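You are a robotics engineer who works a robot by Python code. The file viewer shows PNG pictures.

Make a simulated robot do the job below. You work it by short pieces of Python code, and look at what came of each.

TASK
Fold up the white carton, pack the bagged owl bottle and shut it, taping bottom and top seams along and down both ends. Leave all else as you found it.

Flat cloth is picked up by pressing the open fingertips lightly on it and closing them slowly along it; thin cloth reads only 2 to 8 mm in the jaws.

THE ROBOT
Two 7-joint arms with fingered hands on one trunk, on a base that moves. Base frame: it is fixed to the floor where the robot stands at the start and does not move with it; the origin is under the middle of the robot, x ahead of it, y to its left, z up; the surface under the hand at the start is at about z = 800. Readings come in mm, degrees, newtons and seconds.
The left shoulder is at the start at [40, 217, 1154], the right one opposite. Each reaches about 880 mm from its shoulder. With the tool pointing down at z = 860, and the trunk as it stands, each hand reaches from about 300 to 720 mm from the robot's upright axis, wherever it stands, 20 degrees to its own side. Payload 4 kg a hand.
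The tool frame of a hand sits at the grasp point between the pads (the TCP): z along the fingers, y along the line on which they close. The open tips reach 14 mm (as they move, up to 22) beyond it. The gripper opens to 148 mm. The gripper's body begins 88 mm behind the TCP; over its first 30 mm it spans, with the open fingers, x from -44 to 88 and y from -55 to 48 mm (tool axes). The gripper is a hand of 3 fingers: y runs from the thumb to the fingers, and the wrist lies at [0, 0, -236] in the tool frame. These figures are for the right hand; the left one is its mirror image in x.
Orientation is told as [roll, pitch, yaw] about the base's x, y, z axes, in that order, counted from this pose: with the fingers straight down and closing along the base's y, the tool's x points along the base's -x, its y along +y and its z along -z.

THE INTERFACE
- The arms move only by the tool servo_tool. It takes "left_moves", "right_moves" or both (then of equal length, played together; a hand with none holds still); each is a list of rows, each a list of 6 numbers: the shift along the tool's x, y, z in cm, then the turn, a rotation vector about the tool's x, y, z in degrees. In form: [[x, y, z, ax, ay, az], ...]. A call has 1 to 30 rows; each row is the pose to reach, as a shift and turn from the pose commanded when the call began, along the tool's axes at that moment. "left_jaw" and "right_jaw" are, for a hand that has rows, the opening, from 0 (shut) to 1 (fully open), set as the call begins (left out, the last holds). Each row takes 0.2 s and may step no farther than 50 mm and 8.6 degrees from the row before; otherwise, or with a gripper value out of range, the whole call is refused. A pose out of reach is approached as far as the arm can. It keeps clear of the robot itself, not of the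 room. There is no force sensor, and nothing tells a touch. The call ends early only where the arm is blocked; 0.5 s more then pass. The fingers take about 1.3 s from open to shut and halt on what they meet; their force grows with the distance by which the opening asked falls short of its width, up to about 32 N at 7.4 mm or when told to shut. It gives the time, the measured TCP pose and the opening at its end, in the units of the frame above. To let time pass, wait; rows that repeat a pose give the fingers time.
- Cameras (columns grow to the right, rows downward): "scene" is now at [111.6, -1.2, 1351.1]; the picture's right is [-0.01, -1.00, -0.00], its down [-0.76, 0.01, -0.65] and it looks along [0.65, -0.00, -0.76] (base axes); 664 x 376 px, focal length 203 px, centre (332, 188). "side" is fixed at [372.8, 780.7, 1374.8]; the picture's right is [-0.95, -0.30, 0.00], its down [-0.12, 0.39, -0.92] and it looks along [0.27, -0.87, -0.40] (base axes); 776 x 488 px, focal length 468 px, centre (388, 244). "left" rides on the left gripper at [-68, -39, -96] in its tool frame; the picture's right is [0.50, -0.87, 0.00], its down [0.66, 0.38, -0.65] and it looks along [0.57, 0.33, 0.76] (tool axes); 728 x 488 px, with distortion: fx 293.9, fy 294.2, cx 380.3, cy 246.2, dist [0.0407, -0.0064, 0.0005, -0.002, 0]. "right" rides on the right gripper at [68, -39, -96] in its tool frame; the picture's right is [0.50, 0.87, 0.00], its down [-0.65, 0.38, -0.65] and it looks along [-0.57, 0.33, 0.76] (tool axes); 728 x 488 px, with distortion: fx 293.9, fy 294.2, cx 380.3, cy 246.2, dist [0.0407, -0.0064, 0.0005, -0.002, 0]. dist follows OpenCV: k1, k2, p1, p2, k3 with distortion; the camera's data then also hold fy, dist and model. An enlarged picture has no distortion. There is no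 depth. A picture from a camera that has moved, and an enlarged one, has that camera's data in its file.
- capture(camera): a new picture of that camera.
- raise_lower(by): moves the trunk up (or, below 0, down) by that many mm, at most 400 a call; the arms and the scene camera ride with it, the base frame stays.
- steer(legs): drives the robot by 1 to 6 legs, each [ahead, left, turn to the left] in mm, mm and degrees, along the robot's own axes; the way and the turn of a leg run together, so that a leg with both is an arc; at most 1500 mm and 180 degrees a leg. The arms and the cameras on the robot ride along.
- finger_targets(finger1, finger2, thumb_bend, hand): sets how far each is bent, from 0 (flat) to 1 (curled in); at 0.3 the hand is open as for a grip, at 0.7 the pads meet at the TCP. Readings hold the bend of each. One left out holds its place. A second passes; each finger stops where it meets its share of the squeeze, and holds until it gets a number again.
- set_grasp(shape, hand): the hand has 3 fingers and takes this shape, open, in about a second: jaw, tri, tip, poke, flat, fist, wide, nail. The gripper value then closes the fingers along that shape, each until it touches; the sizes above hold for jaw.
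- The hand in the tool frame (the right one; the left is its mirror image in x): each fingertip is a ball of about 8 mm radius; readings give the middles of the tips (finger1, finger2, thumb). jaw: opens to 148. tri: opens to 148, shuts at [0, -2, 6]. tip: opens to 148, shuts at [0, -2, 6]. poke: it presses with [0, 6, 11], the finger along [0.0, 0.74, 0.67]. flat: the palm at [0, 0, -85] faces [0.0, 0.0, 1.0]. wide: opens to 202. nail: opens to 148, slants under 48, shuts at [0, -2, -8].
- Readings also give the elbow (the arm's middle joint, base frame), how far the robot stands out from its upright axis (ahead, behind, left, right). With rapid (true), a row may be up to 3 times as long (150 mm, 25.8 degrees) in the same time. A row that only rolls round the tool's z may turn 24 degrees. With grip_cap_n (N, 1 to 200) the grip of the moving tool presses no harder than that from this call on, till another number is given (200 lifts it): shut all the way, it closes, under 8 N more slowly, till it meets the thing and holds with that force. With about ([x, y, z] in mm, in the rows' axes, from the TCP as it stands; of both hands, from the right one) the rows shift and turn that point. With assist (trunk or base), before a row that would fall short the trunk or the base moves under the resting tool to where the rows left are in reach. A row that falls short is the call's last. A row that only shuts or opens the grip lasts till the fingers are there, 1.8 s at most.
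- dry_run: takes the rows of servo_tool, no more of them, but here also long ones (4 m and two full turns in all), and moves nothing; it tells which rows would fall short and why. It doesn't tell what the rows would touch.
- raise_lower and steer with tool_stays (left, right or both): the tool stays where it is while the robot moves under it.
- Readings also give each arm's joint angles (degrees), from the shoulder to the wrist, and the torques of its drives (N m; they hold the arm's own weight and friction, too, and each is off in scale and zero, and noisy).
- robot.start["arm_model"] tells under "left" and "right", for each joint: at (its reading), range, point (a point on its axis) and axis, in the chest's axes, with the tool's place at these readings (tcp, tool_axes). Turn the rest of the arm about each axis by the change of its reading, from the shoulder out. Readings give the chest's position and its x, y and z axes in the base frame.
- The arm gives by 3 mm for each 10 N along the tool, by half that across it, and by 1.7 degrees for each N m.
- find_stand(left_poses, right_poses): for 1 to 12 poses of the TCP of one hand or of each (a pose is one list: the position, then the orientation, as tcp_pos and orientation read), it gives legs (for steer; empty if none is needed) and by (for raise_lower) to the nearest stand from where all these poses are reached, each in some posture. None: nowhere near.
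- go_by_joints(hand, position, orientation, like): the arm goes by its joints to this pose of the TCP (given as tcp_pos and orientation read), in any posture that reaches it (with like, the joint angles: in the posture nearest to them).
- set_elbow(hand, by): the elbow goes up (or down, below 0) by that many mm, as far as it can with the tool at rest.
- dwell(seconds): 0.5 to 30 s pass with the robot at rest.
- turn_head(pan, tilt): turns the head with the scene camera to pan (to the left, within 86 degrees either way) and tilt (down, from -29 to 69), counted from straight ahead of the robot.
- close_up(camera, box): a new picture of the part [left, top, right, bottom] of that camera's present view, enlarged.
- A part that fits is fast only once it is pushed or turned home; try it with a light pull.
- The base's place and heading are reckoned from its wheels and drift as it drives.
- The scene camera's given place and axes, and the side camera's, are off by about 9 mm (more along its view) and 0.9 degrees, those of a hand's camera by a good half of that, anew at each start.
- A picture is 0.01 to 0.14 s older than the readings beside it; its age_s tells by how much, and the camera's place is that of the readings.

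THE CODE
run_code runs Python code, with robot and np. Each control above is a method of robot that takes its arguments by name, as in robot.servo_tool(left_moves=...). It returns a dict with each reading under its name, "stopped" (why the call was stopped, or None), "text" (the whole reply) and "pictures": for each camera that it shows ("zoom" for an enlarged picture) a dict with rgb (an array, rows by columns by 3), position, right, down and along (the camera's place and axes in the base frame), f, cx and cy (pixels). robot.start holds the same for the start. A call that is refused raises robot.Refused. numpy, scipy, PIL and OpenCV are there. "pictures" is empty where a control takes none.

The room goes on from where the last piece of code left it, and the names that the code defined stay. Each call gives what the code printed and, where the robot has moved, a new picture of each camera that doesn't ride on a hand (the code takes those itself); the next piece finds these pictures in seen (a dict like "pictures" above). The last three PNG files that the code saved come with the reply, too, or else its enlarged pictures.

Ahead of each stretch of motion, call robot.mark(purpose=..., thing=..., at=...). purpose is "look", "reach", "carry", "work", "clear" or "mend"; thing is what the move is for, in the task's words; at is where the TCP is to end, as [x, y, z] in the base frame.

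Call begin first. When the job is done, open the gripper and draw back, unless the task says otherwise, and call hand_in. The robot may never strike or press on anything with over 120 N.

Request:
begin()

```text
The code runs in /workdir/runs/start0.
t: 0.0
left_tcp_pos: [428.5, 144.5, 1052.2]
left_orientation: [0.0, -0.1, -0.1]
left_finger_gap: 147.9
left_shape: jaw
left_bend: [0.3, 0.3, 0.3]
left_fingertips: [[-71.2, 41.3, 6.5], [69.7, 40.6, 6.8], [0.3, -81.5, 6.3]]
left_joint angles: [106.7, 36.1, -86.0, 112.6, -113.4, 120.4, -53.0]
left_joint torques: [15.76, -1.04, 6.11, -1.41, -0.09, -0.02, 0.07]
left_elbow: [337.7, 408.0, 1246.2]
right_tcp_pos: [386.0, -237.1, 1075.3]
right_orientation: [-0.1, 0.1, 0.0]
right_finger_gap: 148.1
right_shape: jaw
right_bend: [0.3, 0.3, 0.3]
right_fingertips: [[71.2, 41.1, 6.6], [-71.5, 41.1, 6.4], [0.2, -82.5, 5.7]]
right_joint angles: [101.6, 50.5, -71.9, 121.1, -122.5, 139.5, 111.6]
right_joint torques: [13.77, -1.54, 5.42, -1.75, 0.06, 0.03, 0.08]
right_elbow: [286.5, -480.8, 1214.9]
trunk travel left (down, up): [-325.0, 181.0]
robot x, y, heading: [-0.3, -0.1, -0.0]
stands out: [523.0, 276.0, 471.0, 552.0]
chest position: [4.6, -0.9, 1153.9]
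chest axes: [[1.0, 0.0, -0.0043], [0.0, 1.0, 0.0004], [0.0043, -0.0004, 1.0]]
head pan, tilt: [-0.4, 49.4]
at 0 s; pictures: scene, side
```

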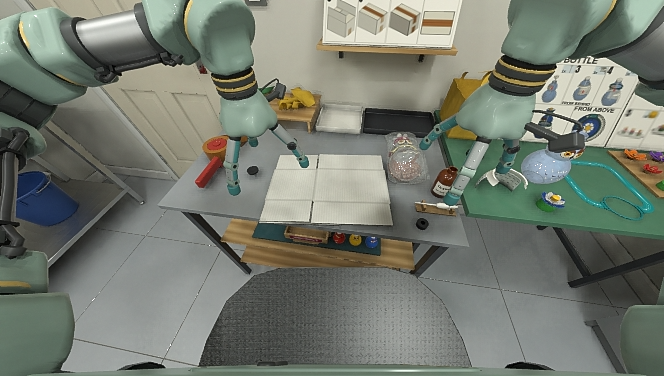

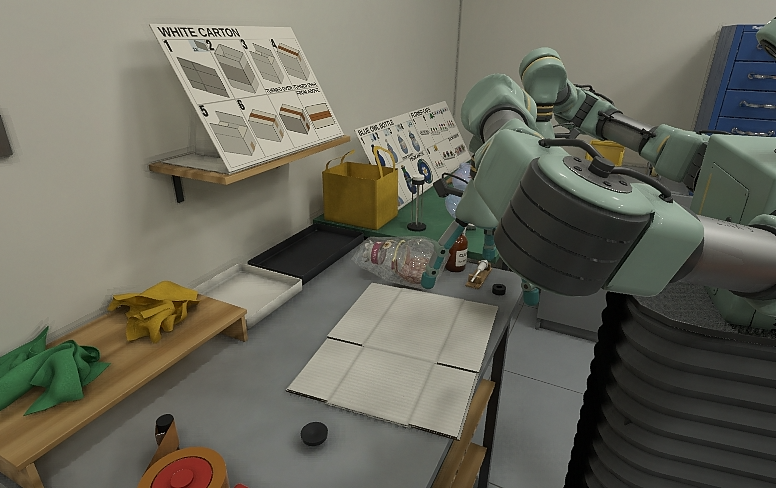

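```python
from PIL import Image
import os
print(os.getcwd())
def save(p,name):
    Image.fromarray(p['rgb']).save(name)
r=robot.close_up(camera='side',box=[140,10,360,180])
save(r['pictures']['zoom'],'a.png')
print({k:v for k,v in r['pictures']['zoom'].items() if k!='rgb'}, r['pictures']['zoom']['rgb'].shape)
r=robot.close_up(camera='scene',box=[180,100,480,260])
save(r['pictures']['zoom'],'b.png')
r=robot.close_up(camera='side',box=[100,370,340,488])
save(r['pictures']['zoom'],'c.png')
print(robot.start.keys())
print(robot.start['arm_model'])
```

```text
/workdir/runs/start0
{'position': array([ 372.8,  780.7, 1374.8]), 'right': array([-0.9543, -0.2989,  0.    ]), 'down': array([-0.1206,  0.385 , -0.915 ]), 'along': array([ 0.2735, -0.8732, -0.4035]), 'f': 1343.4, 'cx': 784.1, 'cy': 671.7, 'age_s': 0.081} (488, 776, 3)
dict_keys(['stopped', 'text', 't', 'left_tcp_pos', 'left_orientation', 'left_finger_gap', 'left_shape', 'left_bend', 'left_fingertips', 'left_joint angles', 'left_joint torques', 'left_elbow', 'right_tcp_pos', 'right_orientation', 'right_finger_gap', 'right_shape', 'right_bend', 'right_fingertips', 'right_joint angles', 'right_joint torques', 'right_elbow', 'trunk travel left (down, up)', 'robot x, y, heading', 'stands out', 'chest position', 'chest axes', 'head pan, tilt', 'pictures', 'arm_model'])
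{'left': {'at': [106.71, 36.14, -85.95, 112.59, -113.39, 120.38, -53.02], 'range': [[-66.0, 170.0], [-23.0, 147.0], [-147.0, 147.0], [2.0, 144.0], [-164.0, 164.0], [-164.0, 164.0], [-172.0, 172.0]], 'point': [[35.1, 146.9, 0.9], [35.1, 217.1, 0.9], [119.7, 281.7, 26.7], [333.5, 408.3, 94.0], [379.3, 329.1, 114.9], [417.8, 145.9, 139.6], [418.3, 145.9, 84.6]], 'axis': [[0.0, -1.0, 0.0004], [-0.2916, 0.0004, 0.9565], [-0.7724, -0.5899, -0.2352], [0.3307, -0.0574, -0.942], [-0.2039, 0.9702, -0.1307], [0.5166, 0.6921, 0.5042], [-0.0078, 0.0001, 1.0]], 'slides': [False, False, False, False, False, False, False], 'tcp': [419.7, 145.9, -96.1], 'tool_axes': [[-1.0, -0.0006, -0.0078], [-0.0006, 1.0, -0.0001], [0.0078, -0.0001, -1.0]]}, 'right': {'at': [101.64, 50.55, -71.92, 121.09, -122.52, 139.5, 111.62], 'range': [[-66.0, 170.0], [-23.0, 147.0], [-147.0, 147.0], [2.0, 144.0], [-164.0, 164.0], [-164.0, 164.0], [-172.0, 172.0]], 'point': [[35.1, -145.9, 1.0], [35.1, -216.1, 1.1], [103.2, -300.7, 15.4], [281.8, -479.9, 62.6], [329.3, -408.9, 101.7], [374.5, -235.9, 162.4], [374.9, -235.9, 107.4]], 'axis': [[0.0, -1.0, 0.0004], [0.2059, -0.0004, -0.9786], [0.6218, -0.7721, 0.1312], [-0.4302, -0.1968, 0.881], [0.2393, 0.9162, 0.3215], [-0.3155, 0.8048, -0.5028], [0.0074, -0.0003, -1.0]], 'slides': [False, False, False, False, False, False, False], 'tcp': [376.2, -236.0, -73.3], 'tool_axes': [[-1.0, -0.0002, -0.0074], [-0.0002, 1.0, -0.0003], [0.0074, -0.0003, -1.0]]}}
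at 0 s; pictures: a.png, b.png, c.png
```

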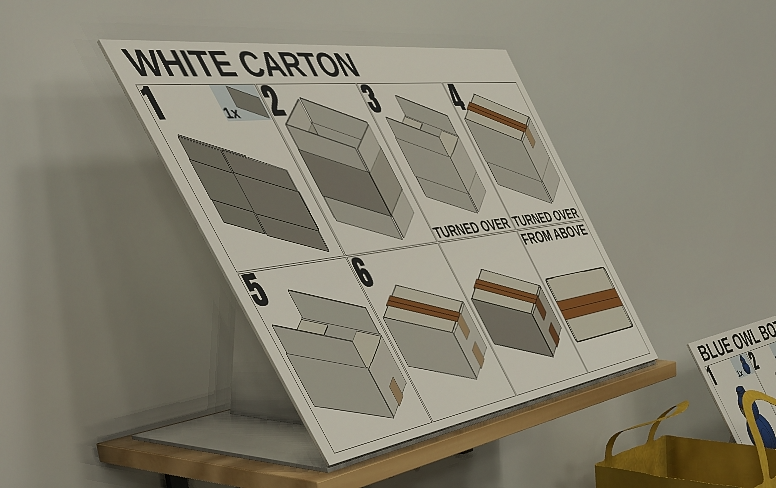

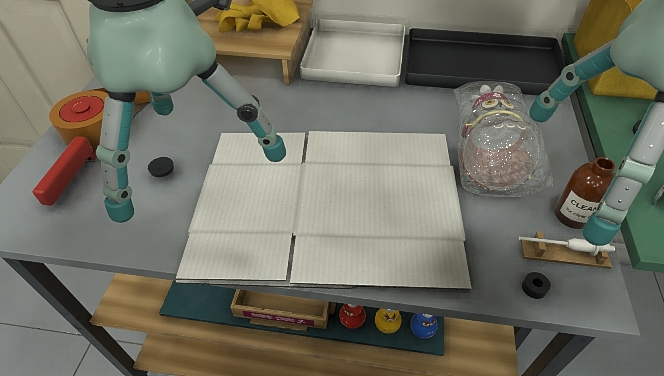

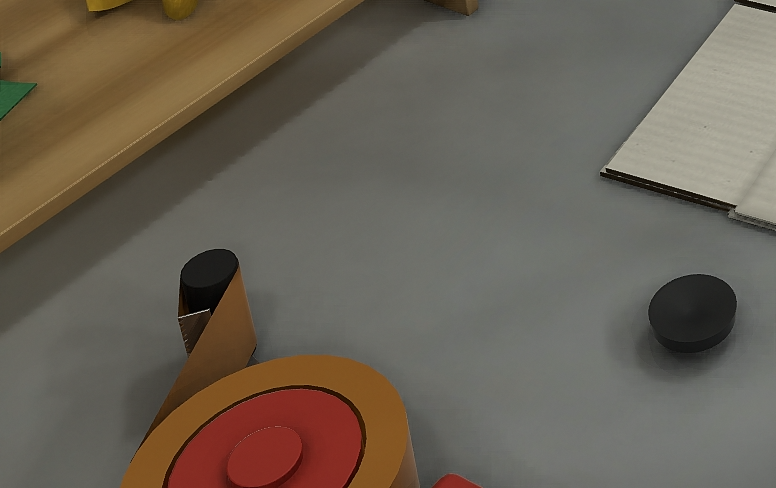

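```python
r=robot.close_up(camera='side',box=[270,270,520,450])
save(r['pictures']['zoom'],'a.png')
r=robot.capture(camera='left')
save(r['pictures']['left'],'b.png')
r=robot.capture(camera='right')
save(r['pictures']['right'],'c.png')
print({k:v for k,v in r['pictures']['right'].items() if k!='rgb'})
```

```text
{'position': array([ 318.5, -275.9, 1170.1]), 'right': array([-5.00e-01,  8.66e-01,  1.00e-04]), 'down': array([0.6561, 0.3788, 0.6527]), 'along': array([ 0.5651,  0.3265, -0.7576]), 'f': 293.9, 'cx': 380.3, 'cy': 246.2, 'fy': 294.2, 'dist': array([ 0.0407, -0.0064,  0.0005, -0.002 ,  0.    ]), 'model': 'radial', 'age_s': 0.038}
at 0 s; pictures: a.png, b.png, c.png
```

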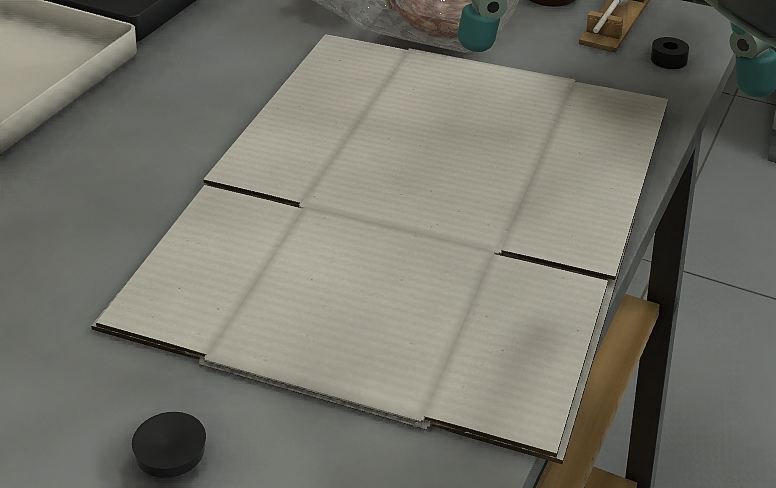

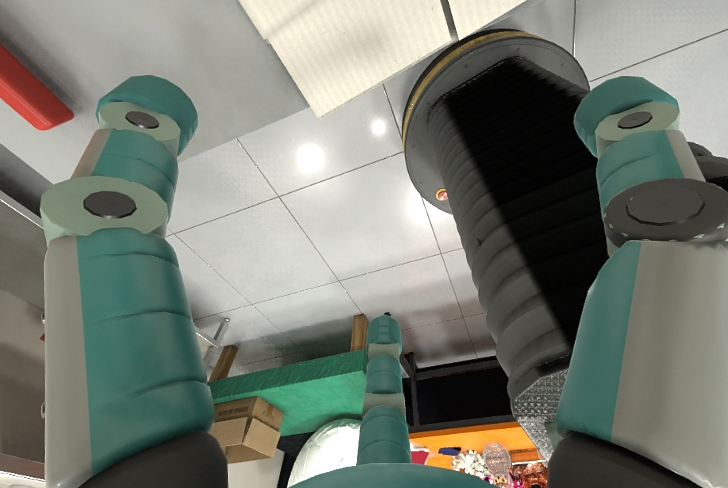

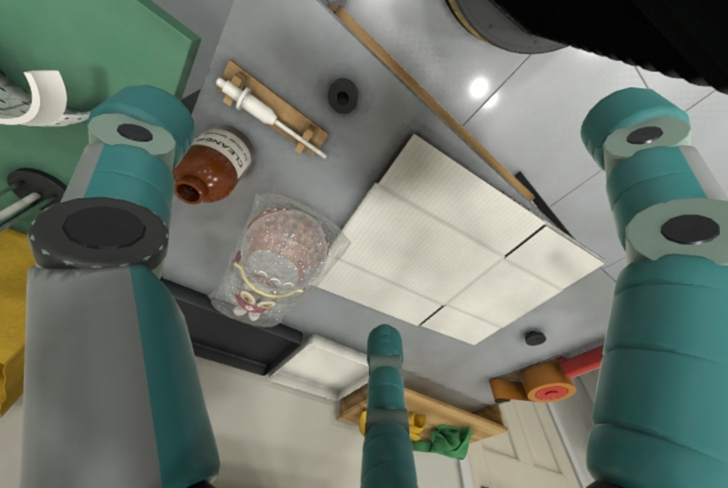

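```python
r=robot.close_up(camera='scene',box=[180,120,290,200])
save(r['pictures']['zoom'],'a.png')
r=robot.close_up(camera='scene',box=[360,120,480,200])
save(r['pictures']['zoom'],'b.png')
r=robot.close_up(camera='scene',box=[310,0,470,60])
save(r['pictures']['zoom'],'c.png')
```

```text
at 0 s; pictures: a.png, b.png, c.png
```

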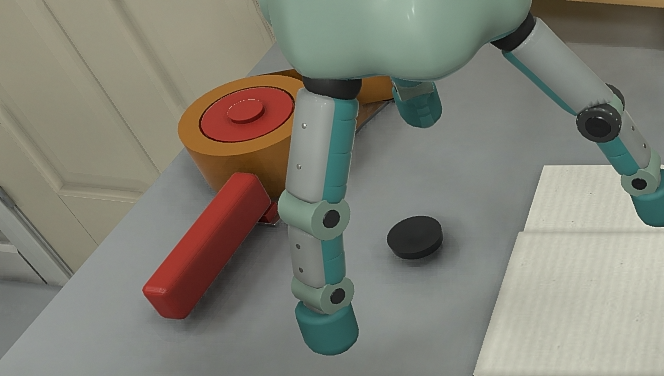

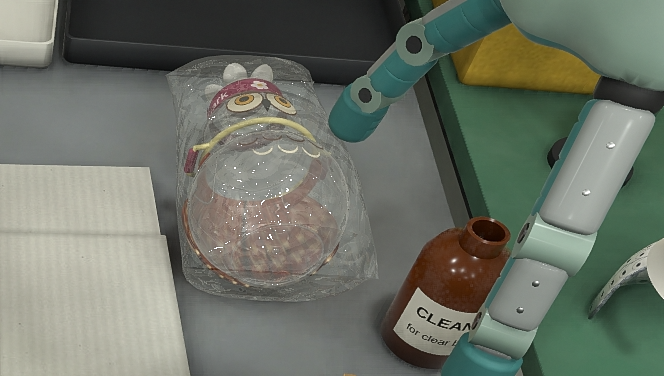

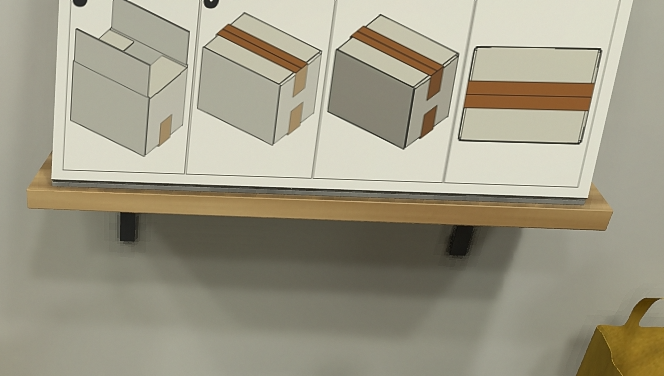

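```python
import cv2
from scipy.spatial.transform import Rotation as Rot
def ray(p,u,v):
    if 'dist' in p and p.get('dist') is not None:
        K=np.array([[p['f'],0,p['cx']],[0,p.get('fy',p['f']),p['cy']],[0,0,1.]])
        x,y=cv2.undistortPoints(np.array([[[u,v]]],float),K,np.array(p['dist'],float))[0,0]
    else:
        x=(u-p['cx'])/p['f']; y=(v-p['cy'])/p['f']
    d=np.array(p['along'])+x*np.array(p['right'])+y*np.array(p['down'])
    return np.array(p['position'],float), d/np.linalg.norm(d)
def onz(p,u,v,z):
    o,d=ray(p,u,v); return o+d*(z-o[2])/d[2]
def proj(p,X):
    X=np.array(X,float)-np.array(p['position']); 
    c=np.array([X@p['right'],X@p['down'],X@p['along']])
    if 'dist' in p and p.get('dist') is not None:
        K=np.array([[p['f'],0,p['cx']],[0,p.get('fy',p['f']),p['cy']],[0,0,1.]])
        return cv2.projectPoints(c.reshape(1,3),np.zeros(3),np.zeros(3),K,np.array(p['dist'],float))[0][0,0]
    return np.array([p['cx']+p['f']*c[0]/c[2],p['cy']+p['f']*c[1]/c[2]])
def tri(*obs):
    A=np.zeros((3,3));b=np.zeros(3);rs=[]
    for p,u,v in obs:
        o,d=ray(p,u,v);M=np.eye(3)-np.outer(d,d);A+=M;b+=M@o;rs.append((o,M))
    X=np.linalg.solve(A,b)
    return X,[round(float(np.linalg.norm(M@(X-o))),1) for o,M in rs]
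def zoom(cam,box,name=None):
    p=robot.close_up(camera=cam,box=box)['pictures']['zoom']
    if name: save(p,name)
    return p
def cap(cam,name=None):
    p=robot.capture(camera=cam)['pictures'][cam]
    if name: save(p,name)
    return p
np.set_printoptions(precision=1,suppress=True)
zs=zoom('side',[270,270,520,450]); zh=zoom('scene',[180,100,480,260]); pr=cap('right'); pl=cap('left')
pts={'farL':((221,132),(94,325),(475,345)),'farR':((445,134),(326,35),None),'nearR':((471,288),(667,98),(414,134)),'nearL':((177,278),(558,455),(603,263)),
'slotfar':((304,162),(301,205),(443,305)),'slotnear':((294,234),(499,252),(505,257))}
for k,(a,b,c) in pts.items():
    obs=[(zh,*a),(zs,*b)]+([(pr,*c)] if c else [])
    print(k,tri(*obs),[onz(p,u,v,806) for p,u,v in obs])
zc=zoom('scene',[250,145,400,235],'a.png')
zd=zoom('side',[400,340,500,450],'b.png')
ze=zoom('side',[280,350,380,420],'c.png')
```

```text
farL (array([739.6, 210.1, 809.7]), [8.4, 4.3, 4.7]) [array([754.4, 208.3, 806. ]), array([738.5, 212.2, 806. ]), array([738.9, 216.3, 806. ])]
farR (array([ 724.5, -198.1,  815.9]), [6.6, 6.6]) [array([ 745.8, -205.3,  806. ]), array([ 723.6, -205. ,  806. ])]
nearR (array([ 411.4, -178.9,  816. ]), [7.7, 5.8, 2.8]) [array([ 424. , -188.6,  806. ]), array([ 408.9, -186. ,  806. ]), array([ 412.3, -173.8,  806. ])]
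nearL (array([436. , 223.5, 805.6]), [7.2, 5.4, 2.7]) [array([442.7, 220.2, 806. ]), array([432. , 229.5, 806. ]), array([434.1, 225.7, 806. ])]
slotfar (array([654.7,  54.3, 815.2]), [7.9, 5.3, 3.1]) [array([673.9,  51.5, 806. ]), array([654.7,  50. , 806. ]), array([660.5,  64.3, 806. ])]
slotnear (array([503.9,  63.6, 814.8]), [7.8, 5.3, 3.4]) [array([518.3,  60.4, 806. ]), array([502.5,  60. , 806. ]), array([506. ,  74.4, 806. ])]
at 0 s; pictures: a.png, b.png, c.png
```

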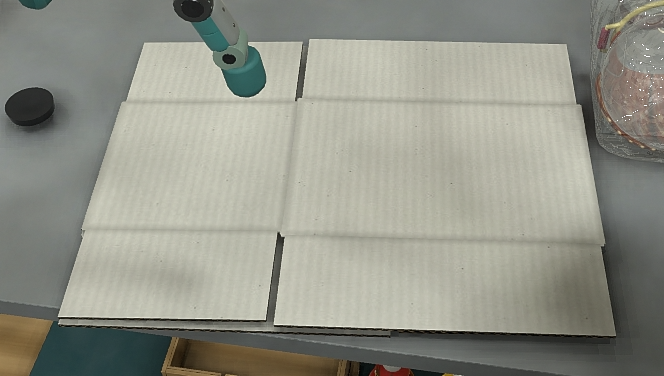

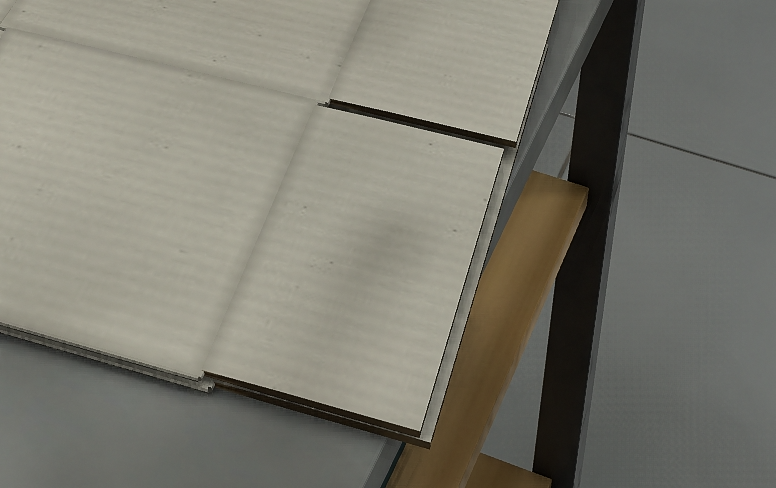

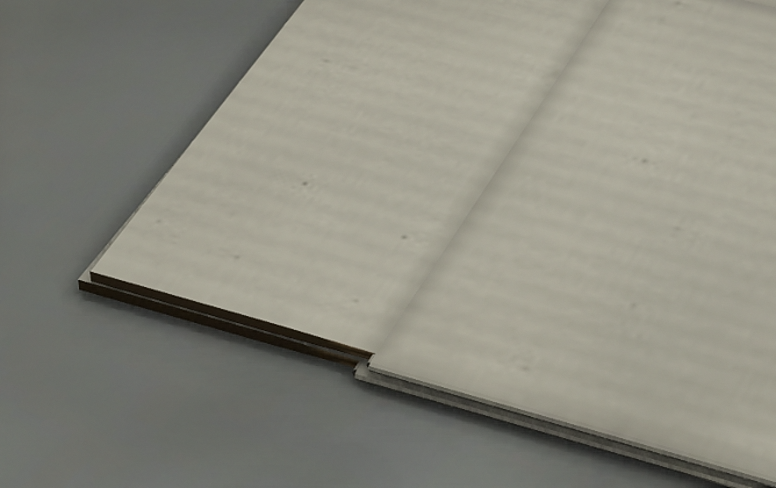

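```python
zg1=zoom('right',[480,330,620,424],'a.png')
zg2=zoom('side',[120,400,260,488],'b.png')
zg3=zoom('left',[0,0,240,160],'c.png')
```

```text
at 0 s; pictures: a.png, b.png, c.png
```

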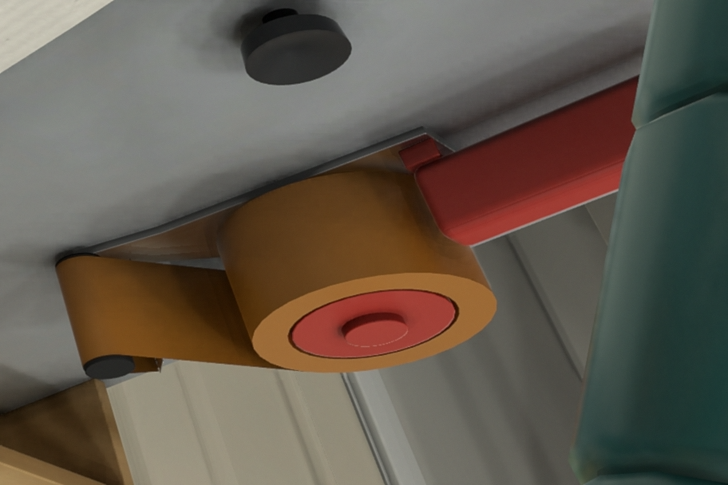

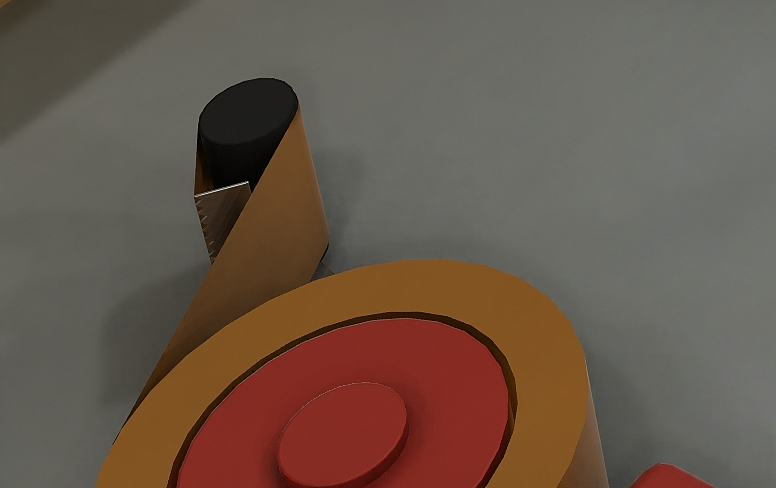

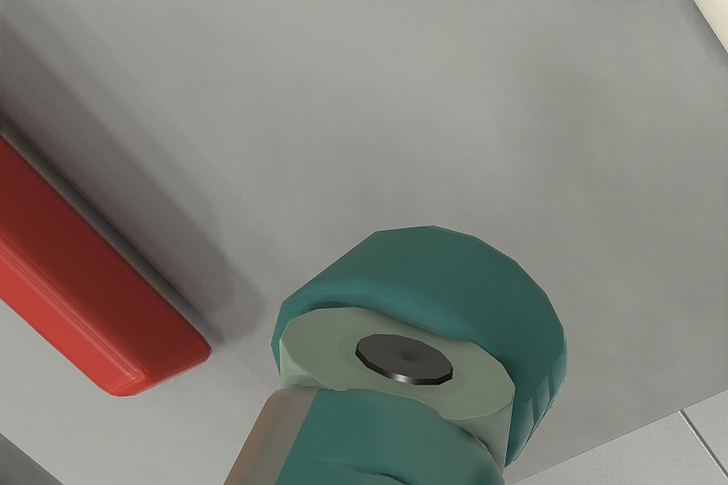

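```python
z1=zoom('side',[150,20,330,110],'a.png')
z2=zoom('side',[190,75,350,175],'b.png')
zb=zoom('side',[340,215,470,305],'c.png')
```

```text
at 0 s; pictures: a.png, b.png, c.png
```

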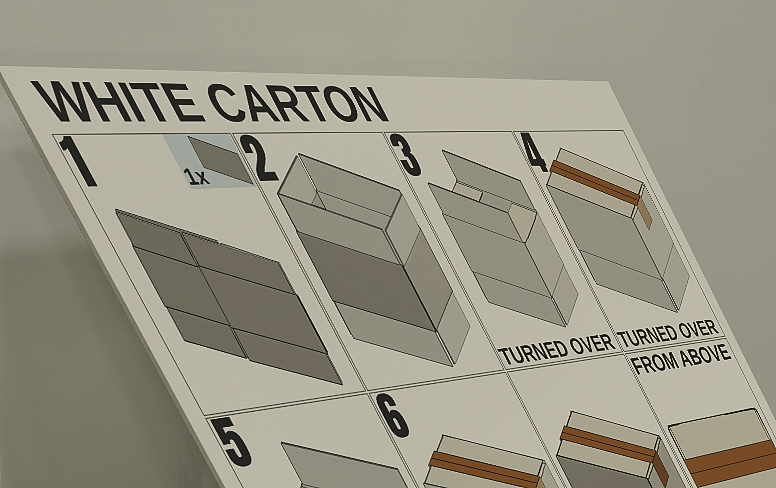

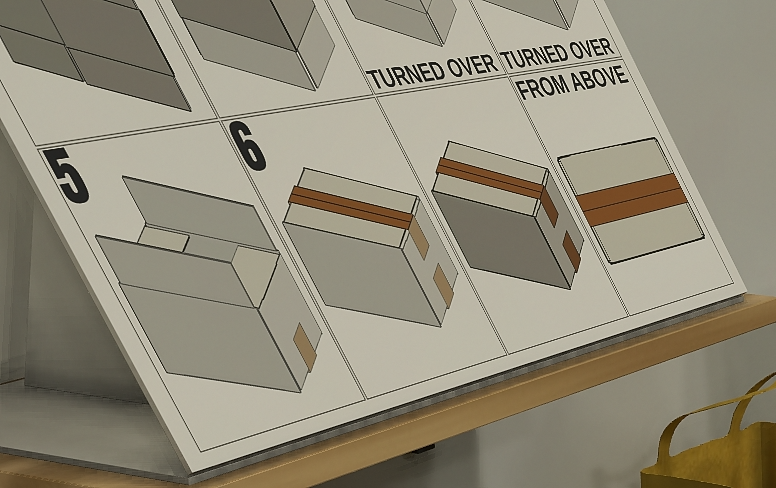

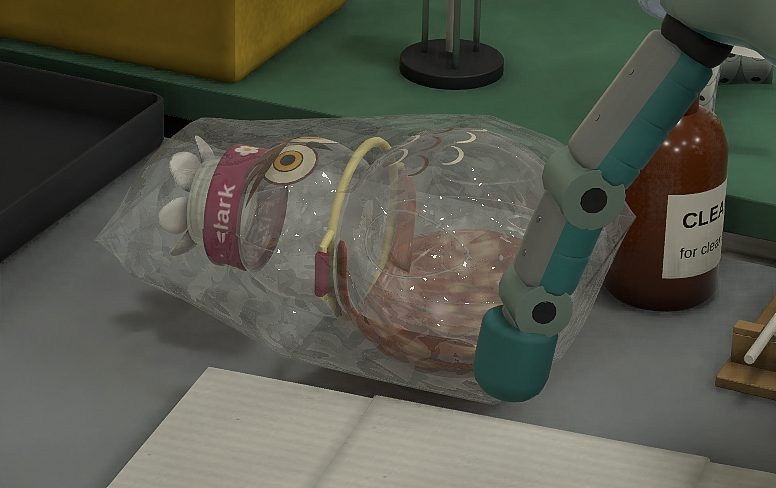

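```python
zg4=zoom('scene',[180,120,290,200])
print('roller top',tri((zg1,108,366),(zg2,248,111)))
print('hub top',tri((zg1,376,329),(zg2,342,433),(zg4,245,109)))
for z in (855,):
    print('side',[onz(zg2,u,v,z) for u,v in [(248,111),(199,120),(297,100),(196,196),(248,183),(342,433),(585,365),(105,465),(430,260)]])
    print('right',[onz(zg1,u,v,z) for u,v in [(108,366),(160,371),(376,329),(252,345),(497,303)]])
print('knob',tri((zg4,414,234),(cap('side'),314,432),(zg1,298,57)))
print('handle end top corners',tri((zg3,120,392),(zg4,143,291)),tri((zg3,210,352),(zg4,183,316)))
for z in (815,842):
    print(z,[onz(zg4,u,v,z) for u,v in [(143,291),(165,297),(183,316),(163,318),(234,174),(258,176)]])
za=zoom('scene',[255,205,345,235],'a.png')
zb2=zoom('right',[470,190,620,290],'b.png')
zc2=zoom('left',[280,0,540,130],'c.png')
```

```text
roller top (array([846.2, 374.6, 855.8]), [0.8, 0.8])
hub top (array([754.7, 448.8, 858.2]), [4.9, 2.3, 6.7])
side [array([848. , 373.4, 855. ]), array([858.1, 379.9, 855. ]), array([838.2, 366.2, 855. ]), array([839.8, 401.5, 855. ]), array([830.1, 393.9, 855. ]), array([755.4, 449.4, 855. ]), array([712.8, 416.3, 855. ]), array([801.5, 472.8, 855. ]), array([768.8, 400.9, 855. ])]
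right [array([846.1, 375.2, 855. ]), array([837.6, 401.5, 855. ]), array([752.7, 454.3, 855. ]), array([794.2, 417.4, 855. ]), array([706.4, 479.8, 855. ])]
knob (array([645.7, 293.6, 820. ]), [6.5, 3.4, 3.8])
handle end top corners (array([567.2, 451.9, 846.2]), [3.1, 3.1]) (array([563.3, 433.2, 824.2]), [2.4, 2.4])
815 [array([598.2, 484.2, 815. ]), array([592., 465., 815.]), array([573. , 443.8, 815. ]), array([571.2, 457.8, 815. ]), array([731.6, 464.6, 815. ]), array([728.9, 443.3, 815. ])]
842 [array([573.7, 459.7, 842. ]), array([567.8, 441.5, 842. ]), array([549.8, 421.4, 842. ]), array([548. , 434.7, 842. ]), array([700.3, 441.1, 842. ]), array([697.8, 420.9, 842. ])]
at 0 s; pictures: a.png, b.png, c.png
```

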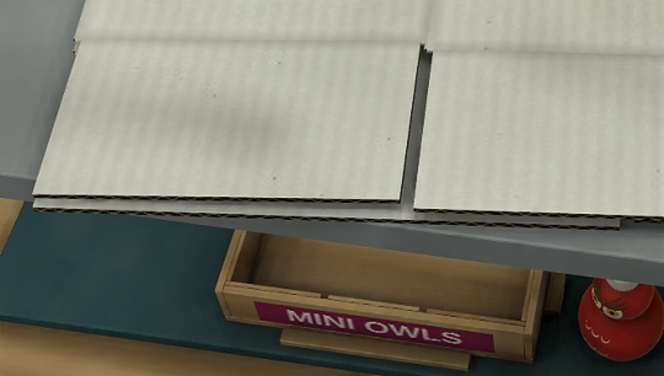

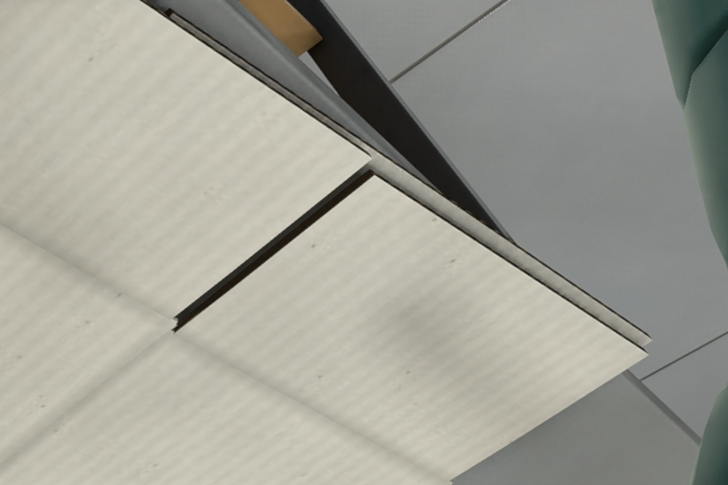

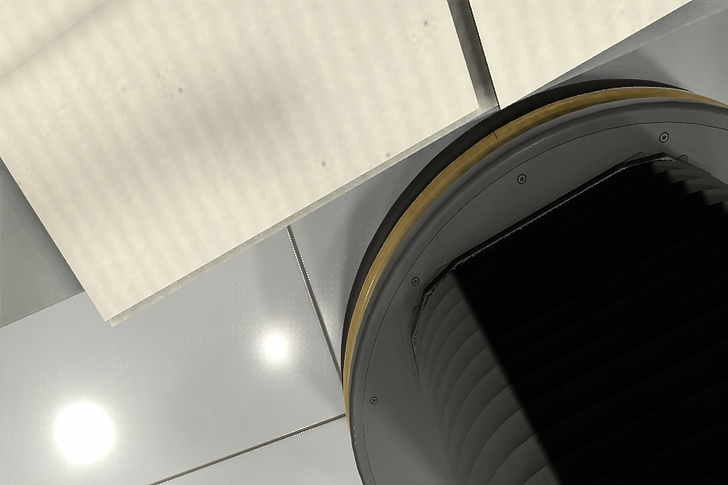

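```python
from PIL import ImageDraw
def sharp(cam,X,half=None,base=None):
    p=base if base is not None else cap(cam)
    u,v=proj(p,X); H,W=p['rgb'].shape[:2]
    hw=W/12 if half is None else half; hh=hw*H/W
    l=min(max(u-hw,0),W-2*hw); t=min(max(v-hh,0),H-2*hh)
    return zoom(cam,[int(l),int(t),int(l+2*hw),int(t+2*hh)])
def crops(items,name,sz=200,cols=6,scale=1):
    # items: (pic,(u,v),label) ; crop centred on the rounded (u,v)
    rows=(len(items)+cols-1)//cols
    S=sz*scale
    im=Image.new('RGB',(cols*S,rows*S))
    for i,(p,uv,lab) in enumerate(items):
        u,v=int(round(uv[0])),int(round(uv[1]))
        c=Image.fromarray(p['rgb']).crop((u-sz//2,v-sz//2,u+sz//2,v+sz//2)).resize((S,S),Image.LANCZOS)
        d=ImageDraw.Draw(c); d.text((3,3),f'{i} {lab}',fill=(255,0,0)); d.rectangle((0,0,S-1,S-1),outline=(0,0,255))
        im.paste(c,((i%cols)*S,(i//cols)*S))
    im.save(name)
base={c:cap(c) for c in ('scene','side','right','left')}
P0={'farL':(740,212,807),'farR':(726,-200,807),'nearR':(412,-180,807),'nearL':(438,224,807),'Dnear':(425,65,808),'Dfar':(738,48,808)}
items=[];Z={}
for c in ('scene','side','right'):
    for k,X in P0.items():
        z=sharp(c,X,base=base[c]); Z[c,k]=z
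        items.append((z,proj(z,X),c+' '+k))
crops(items,'a.png')
items0=items
```

```text
at 0 s; pictures: a.png
```

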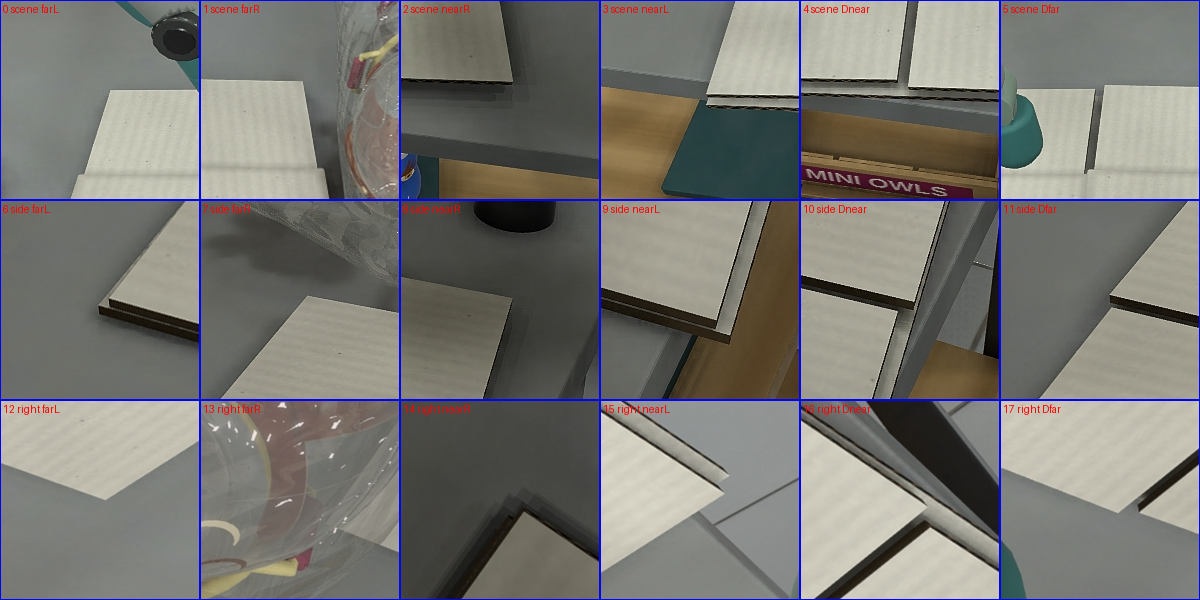

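```python
R0=np.diag([-1.,1.,-1.])
def Rof(o): return Rot.from_euler('xyz',o,degrees=True).as_matrix()@R0
def oof(R): return Rot.from_matrix(R@R0.T).as_euler('xyz',degrees=True)
S=dict(robot.start)
def pose(h,s=None):
    s=S if s is None else s
    return np.array(s[h+'_tcp_pos'],float),Rof(s[h+'_orientation'])
def tips(h,s=None):
    s=S if s is None else s
    p,R=pose(h,s); return p+np.array(s[h+'_fingertips'])@R.T
print(tips('left'),tips('right'))
items=[]
for c in ('scene','side'):
    for h in ('left','right'):
        for i,X in enumerate(tips(h)):
            z=sharp(c,X,base=base[c]); items.append((z,proj(z,X),f'{c} {h}{i}'))
for k,X in {'nearL':(438,224,807),'Dnear':(425,65,808)}.items():
    z=sharp('left',X,base=base['left']); items.append((z,proj(z,X),'left '+k))
crops(items,'a.png'); items1=items
im=[]
for h in ('left','right'):
    a=Image.fromarray(base[h]['rgb']); d=ImageDraw.Draw(a)
    for X in tips(h):
        u,v=proj(base[h],X); d.ellipse((u-2,v-2,u+2,v+2),fill='red')
        print(h,u,v,np.linalg.norm(X-base[h]['position']))
    im.append(np.array(a))
Image.fromarray(np.hstack(im)).save('b.png')
```

```text
[[ 499.8  185.7 1045.8]
 [ 358.9  185.2 1045.3]
 [ 428.1   63.  1045.9]] [[ 314.8 -196.  1068.8]
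 [ 457.5 -196.  1068.7]
 [ 385.8 -319.6 1069.7]]
left 172.03802586790337 130.81101510091844 130.91396527730717
left 379.8482800647743 330.73799161619496 190.38779263772324
left 586.392669244379 134.47597555914615 131.22583517109294
right 591.2885594949728 132.138056888378 129.10166364626497
right 379.7237904777869 336.1931321425363 189.68736385477018
right 163.71666360029184 131.56213551372963 128.49042313438068
at 0 s; pictures: a.png, b.png
```

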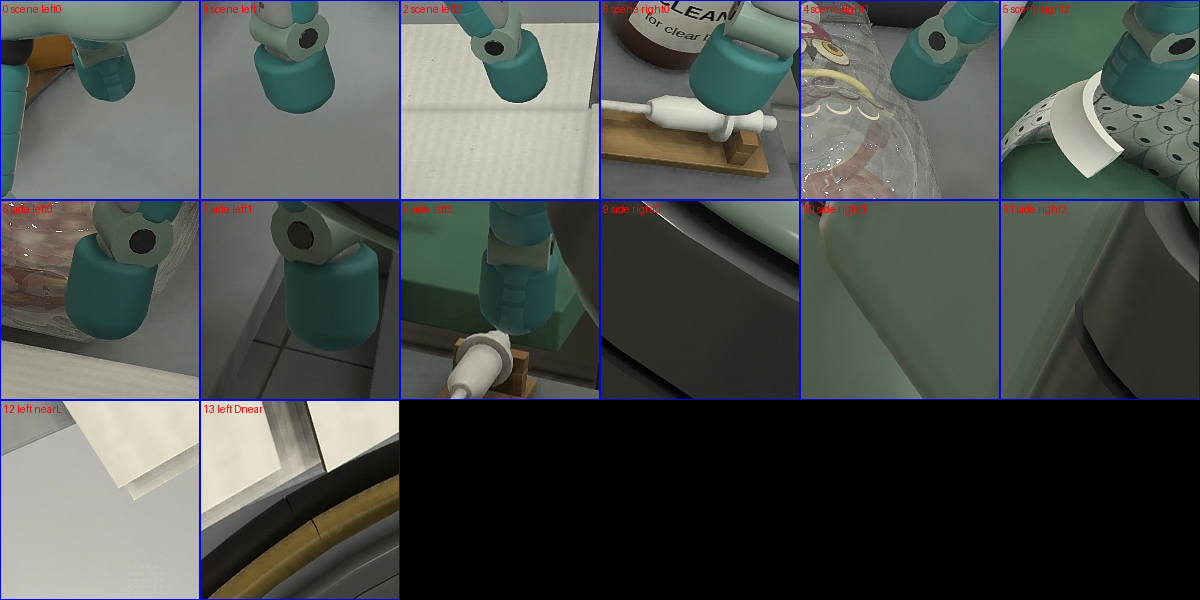

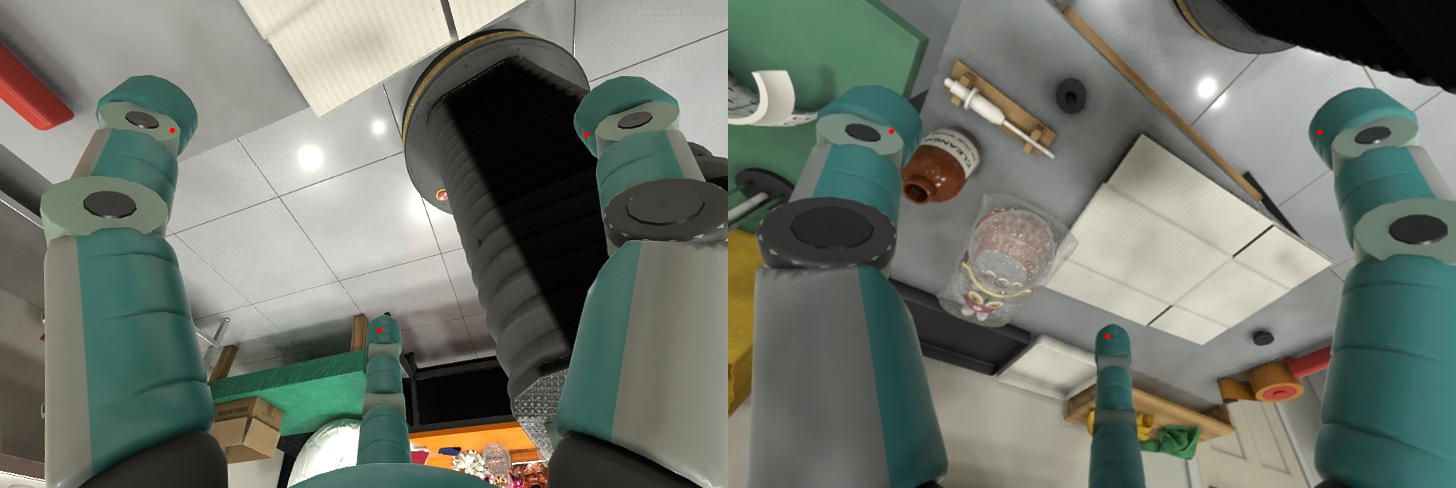

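```python
from scipy.optimize import least_squares
CAL={c:np.zeros(6) for c in ('scene','side','left','right')}
def fix(p,cam,c=None):
    c=CAL[cam] if c is None else c
    src=p.get('raw',p)
    M=np.array([src['right'],src['down'],src['along']],float).T
    U,_,Vt=np.linalg.svd(M); M=U@Vt
    M2=M@Rot.from_rotvec(np.radians(c[:3])).as_matrix()
    q=dict(src); q['raw']=src; q['cam']=cam
    q['position']=np.array(src['position'])+M@c[3:]; q['right'],q['down'],q['along']=M2.T
    return q
def loc(item,x,y,sz=200,scale=1):
    p,uv,_=item; return p,int(round(uv[0]))-sz//2+x/scale,int(round(uv[1]))-sz//2+y/scale
OBS=[] # cam,pic,u,v,name,sigma
names=list(P0)
pk={'scene':[(110,90),(103,81),(112,81),(108,94),(109,87),(105,85)],'side':[(109,99),(107,96),(112,98),(117,121),(113,102),(110,95)],'right':[(105,100),None,(124,111),(125,93),(127,113),(118,113)]}
for j,c in enumerate(('scene','side','right')):
    for i,k in enumerate(names):
        if pk[c][i]: OBS.append((c,*loc(items0[j*6+i],*pk[c][i]),k,1.5))
OBS.append(('left',*loc(items1[12],118,88),'nearL',1.5)); OBS.append(('left',*loc(items1[13],127,72),'Dnear',1.5))
OBS+= [('right',zg1,108,366,'roller',3),('side',zg2,248,111,'roller',3),('right',zg1,376,329,'hub',3),('side',zg2,342,433,'hub',3),('scene',zg4,245,109,'hub',3)]
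KN={}
def ballc(h,i,s=None):
    s=S if s is None else s
    p,R=pose(h,s); t=np.array(s[h+'_fingertips'][i],float); r=np.array([t[0],t[1],0]); r/=np.linalg.norm(r)
    return p+R@(t+2.5*r-np.array([0,0,2.5]))
tp=[(107,75),(97,78),(120,74),(130,74),(122,70),(135,70),(106,100),(132,106),(118,97)]
for n,(x,y) in enumerate(tp):
    c='scene' if n<6 else 'side'; h='left' if n%6<3 else 'right'
    KN[f't0{h}{n%3}']=ballc(h,n%3); OBS.append((c,*loc(items1[n],x,y),f't0{h}{n%3}',5))
PTS={k:np.array(v,float) for k,v in P0.items()}; PTS['roller']=np.array([846,375,856.]); PTS['hub']=np.array([754,450,859.])
ZP={'farL':(806.5,4),'nearL':(806.5,4),'farR':(806.5,4),'nearR':(806.5,4)}
def BA(verbose=True):
    cams=list(CAL); ks=list(PTS)
    def res(x):
        cal={c:x[6*i:6*i+6] for i,c in enumerate(cams)}
        P={k:x[24+3*i:27+3*i] for i,k in enumerate(ks)}; P.update(KN); out=[]
        for c,p,u,v,k,sg in OBS: out+=list((proj(fix(p,c,cal[c]),P[k])-[u,v])/sg)
        for c in cams:
            s=1 if c in('scene','side') else .55
            out+=list(cal[c][:3]/(.6*s))+list(cal[c][3:]/(np.array([5,5,8])*s))
        for k,(z,sg) in ZP.items(): out.append((P[k][2]-z)/sg)
        if 'farL' in P: out+=[(P['farL'][2]-P['nearL'][2])/.5,(P['farR'][2]-P['nearR'][2])/.5,(P['farR'][2]-P['farL'][2])/1,(P['Dfar'][2]-P['Dnear'][2])/.5]
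        return np.array(out)
    x0=np.concatenate([CAL[c] for c in cams]+[PTS[k] for k in ks])
    sol=least_squares(res,x0,loss='soft_l1')
    for i,c in enumerate(cams): CAL[c]=sol.x[6*i:6*i+6]
    for i,k in enumerate(ks): PTS[k]=sol.x[24+3*i:27+3*i]
    if verbose:
        print({c:np.round(v,2).tolist() for c,v in CAL.items()}); print(PTS)
        print([(o[0],o[4],np.round(sol.fun[2*i:2*i+2]*o[5],1).tolist()) for i,o in enumerate(OBS) if np.abs(sol.fun[2*i:2*i+2]).max()>1])
BA()
zz=fix(zc,'scene')
for n,(u,v) in {'farcreaseL':(122,102),'farcreaseM':(297,100),'farcreaseR':(581,105),'nearcreaseL':(82,231),'nearcreaseM':(280,234),'nearcreaseR':(605,244),'Cright':(266,318),'Aright':(390,334)}.items(): print(n,onz(zz,u,v,807))
zz=fix(zh,'scene')
print('table',[onz(zz,u,v,800) for u,v in [(0,251),(170,272),(400,302),(639,334),(575,100),(300,80),(400,87),(560,95)]])
```

```text
{'scene': [-0.19, 0.01, 0.27, -5.56, 5.23, 3.5], 'side': [-0.27, -0.31, -0.3, 0.34, -4.17, 5.17], 'left': [-0.14, -0.15, -0.07, -2.21, 1.08, 4.43], 'right': [-0.0, 0.09, 0.12, -4.93, -1.3, 2.51]}
{'farL': array([740.9, 209.4, 805.4]), 'farR': array([ 727.3, -196.6,  809. ]), 'nearR': array([ 413.1, -179. ,  809.1]), 'nearL': array([435.8, 224.7, 805.2]), 'Dnear': array([425.2,  65.8, 810.9]), 'Dfar': array([737.4,  49.4, 810.9]), 'roller': array([850.4, 372.4, 853.1]), 'hub': array([756. , 448.8, 855.3])}
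[('scene', 'Dnear', [-0.4, -2.6]), ('side', 'nearR', [1.2, 1.5]), ('right', 'Dnear', [0.4, -1.7]), ('right', 'hub', [-1.5, 3.5]), ('scene', 't0left1', [6.4, 4.7]), ('scene', 't0right1', [-6.6, -2.5])]
farcreaseL [657.6 216.  807. ]
farcreaseM [658.   58.4 807. ]
farcreaseR [ 648.1 -196.4  807. ]
nearcreaseL [513.  222.9 807. ]
nearcreaseM [508.  66. 807.]
nearcreaseR [ 495.1 -188.   807. ]
Cright [432.   72.3 807. ]
Aright [417.7 -17.8 807. ]
table [array([488.7, 496.1, 800. ]), array([449.7, 238. , 800. ]), array([398.8, -82.3, 800. ]), array([ 349.9, -382.7,  800. ]), array([ 836.1, -472.8,  800. ]), array([912. ,  73.5, 800. ]), array([ 884.4, -131.8,  800. ]), array([ 852.7, -448.6,  800. ])]
at 0 s; pictures: none, as the robot has not moved
```

```python
from scipy.spatial.transform import Slerp
from scipy.interpolate import PchipInterpolator, CubicSpline
CMD={h:pose(h) for h in ('left','right')}
LOG=[]
def Rx(a): return Rot.from_euler('x',a,degrees=True).as_matrix()
def Ry(a): return Rot.from_euler('y',a,degrees=True).as_matrix()
def Rz(a): return Rot.from_euler('z',a,degrees=True).as_matrix()
def V(*a): return np.array(a,float)
def unit(v): v=np.array(v,float); return v/np.linalg.norm(v)
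def frame(z,y):
    z=unit(z); y=np.array(y,float); y=unit(y-(y@z)*z); return np.array([np.cross(y,z),y,z]).T
def ang(A,B): return np.degrees(Rot.from_matrix(A.T@B).magnitude())
def rows(h,poses,start=None):
    p0,Rr=CMD[h] if start is None else start
    return [list(map(float,np.r_[Rr.T@(p-p0)/10,Rot.from_matrix(Rr.T@R).as_rotvec(degrees=True)])) for p,R in poses]
def dense(h,wps,start=None,smooth=True,n=400):
    W=[CMD[h] if start is None else start]+[(np.array(p,float),R) for p,R in wps]
    d=[max(np.linalg.norm(b[0]-a[0]),ang(a[1],b[1])*5,1e-3) for a,b in zip(W,W[1:])]
    s=np.r_[0,np.cumsum(d)]; P=np.array([w[0] for w in W])
    t=np.linspace(0,s[-1],n)
    Pd=PchipInterpolator(s,P)(t) if smooth and len(W)>2 else np.array([np.interp(t,s,P[:,i]) for i in range(3)]).T
    Rd=Slerp(s,Rot.from_matrix([w[1] for w in W]))(np.clip(t,0,s[-1]))
    return Pd,Rd
def ease(n,e=2.0):
    w=np.array([min(1,(i+.7)/e,(n-i-.3)/(e+.5)) for i in range(n)]); return np.cumsum(w)/w.sum()
def path(h,wps,step=35,dang=7,n=None,start=None,smooth=True):
    Pd,Rd=dense(h,wps,start,smooth)
    c=np.maximum(np.linalg.norm(np.diff(Pd,axis=0),axis=1)/step,np.degrees((Rd[:-1].inv()*Rd[1:]).magnitude())/dang)+1e-9
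    s=np.r_[0,np.cumsum(c)]
    if n is None:
        n=max(1,int(np.ceil(s[-1])))
        while np.diff(np.r_[0,ease(n)]).max()*s[-1]>1.001: n+=1
    t=np.clip(ease(n)*s[-1],0,s[-1])
    P=np.array([np.interp(t,s,Pd[:,i]) for i in range(3)]).T; R=Slerp(s,Rd)(t).as_matrix()
    return list(zip(P,R))
def both(lw,rw,**k):
    n=max(len(path('left',lw,**k)),len(path('right',rw,**k)))
    return dict(left=path('left',lw,n=n,**k),right=path('right',rw,n=n,**k))
def upd(r):
    for k,v in r.items():
        if k not in('pictures','text'): S[k]=v
    LOG.append(dict(S))
def report(hs=('left','right')):
    for h in hs:
        p,R=pose(h); c,Rc=CMD[h]
        print(h,'tcp',p,'err',p-c,'rot err',Rot.from_matrix(R@Rc.T).as_rotvec(degrees=True),'gap',S[h+'_finger_gap'],'J',np.round(S[h+'_joint angles']).astype(int).tolist(),'elbow',np.round(S[h+'_elbow']))
def play(left=None,right=None,lj=None,rj=None,quiet=False,**kw):
    n=max(len(left or []),len(right or [])); Q={}
    for h,q in (('left',left),('right',right)):
        if q: Q[h]=list(q)+[q[-1]]*(n-len(q))
    nch=int(np.ceil(n/30)); m=int(np.ceil(n/nch))
    for i in range(0,n,m):
        a={h+'_moves':rows(h,q[i:i+m]) for h,q in Q.items()}
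        if i==0:
            if lj is not None: a['left_jaw']=float(lj)
            if rj is not None: a['right_jaw']=float(rj)
        r=robot.servo_tool(**a,**kw); upd(r)
        for h,q in Q.items(): CMD[h]=q[i:i+m][-1]
        if r['stopped']:
            print('STOPPED',r['stopped']); print(r['text']); report(); 
            raise RuntimeError('stopped')
    if not quiet: report(list(Q))
    return r
def dry(left=None,right=None):
    a={}
    n=max(len(left or []),len(right or []))
    for h,q in (('left',left),('right',right)):
        if q:
            q=list(q)+[q[-1]]*(n-len(q))
            if n>30: q=[q[int(round(i))] for i in np.linspace(0,n-1,30)]
            a[h+'_moves']=rows(h,q)
    r=robot.dry_run(**a); print(r['text']); return r
def capc(cam,name=None): return fix(cap(cam,name),cam)
def zoomc(cam,box,name=None): return fix(zoom(cam,box,name),cam)
def mark(purpose,thing,at): robot.mark(purpose=purpose,thing=thing,at=[float(round(x)) for x in at])
YAW=-2.8; RC=Rz(YAW); ex,ey,ez=RC.T
RL=RC@R0; RR=RC@Rx(40)@R0
print(RR)
TH=V(0,-82,6)
lt=V(575,239,808); rt=V(554,-206,809)
pL=lt-RL@TH; pR=rt-RR@TH
print(pL,pR)
q=both([(pL+V(0,0,90),RL),(pL+V(0,0,30),RL)],[(pR+V(-10,-5,90),RR),(pR+V(0,0,30),RR)])
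r=dry(**q); print(r.keys())
print('bag',tri((fix(zb,'side'),634,215),(zoomc('scene',[360,120,480,200]),376,277)))
zt=zoomc('scene',[360,120,480,200])
print([onz(zt,u,v,865) for u,v in [(190,298),(376,277),(168,70),(310,68),(270,300)]])
print('brown top',tri((zt,486,232),(fix(pr,'right'),189,190)))
```

```text
[[-1.   0.   0. ]
 [ 0.   0.8  0.6]
 [ 0.   0.6 -0.8]]
[579.  320.9 814. ] [ 556.9 -147.1  866.3]
every row is in reach
left fingertips at the last pose, as now bent (base frame): [[650.0, 360.0, 840.0], [508.0, 367.0, 840.0], [573.0, 240.0, 840.0]]
right fingertips at the last pose, as now bent (base frame): [[486.0, -107.0, 921.0], [628.0, -114.0, 921.0], [553.0, -205.0, 841.0]]
dict_keys(['stopped', 'text', 'every row is in reach', 'left fingertips at the last pose, as now bent (base frame)', 'right fingertips at the last pose, as now bent (base frame)', 'pictures'])
bag (array([ 553.6, -315. ,  859.2]), [0.1, 0.1])
[array([ 531. , -180.6,  865. ]), array([ 548.4, -311.2,  865. ]), array([ 787.2, -211.8,  865. ]), array([ 788.2, -332.2,  865. ]), array([ 528.5, -233.7,  865. ])]
brown top (array([ 546.7, -366.9,  907.5]), [1.0, 1.0])
at 0 s; pictures: scene, side, 066_zoom.png, 067_zoom.png
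```

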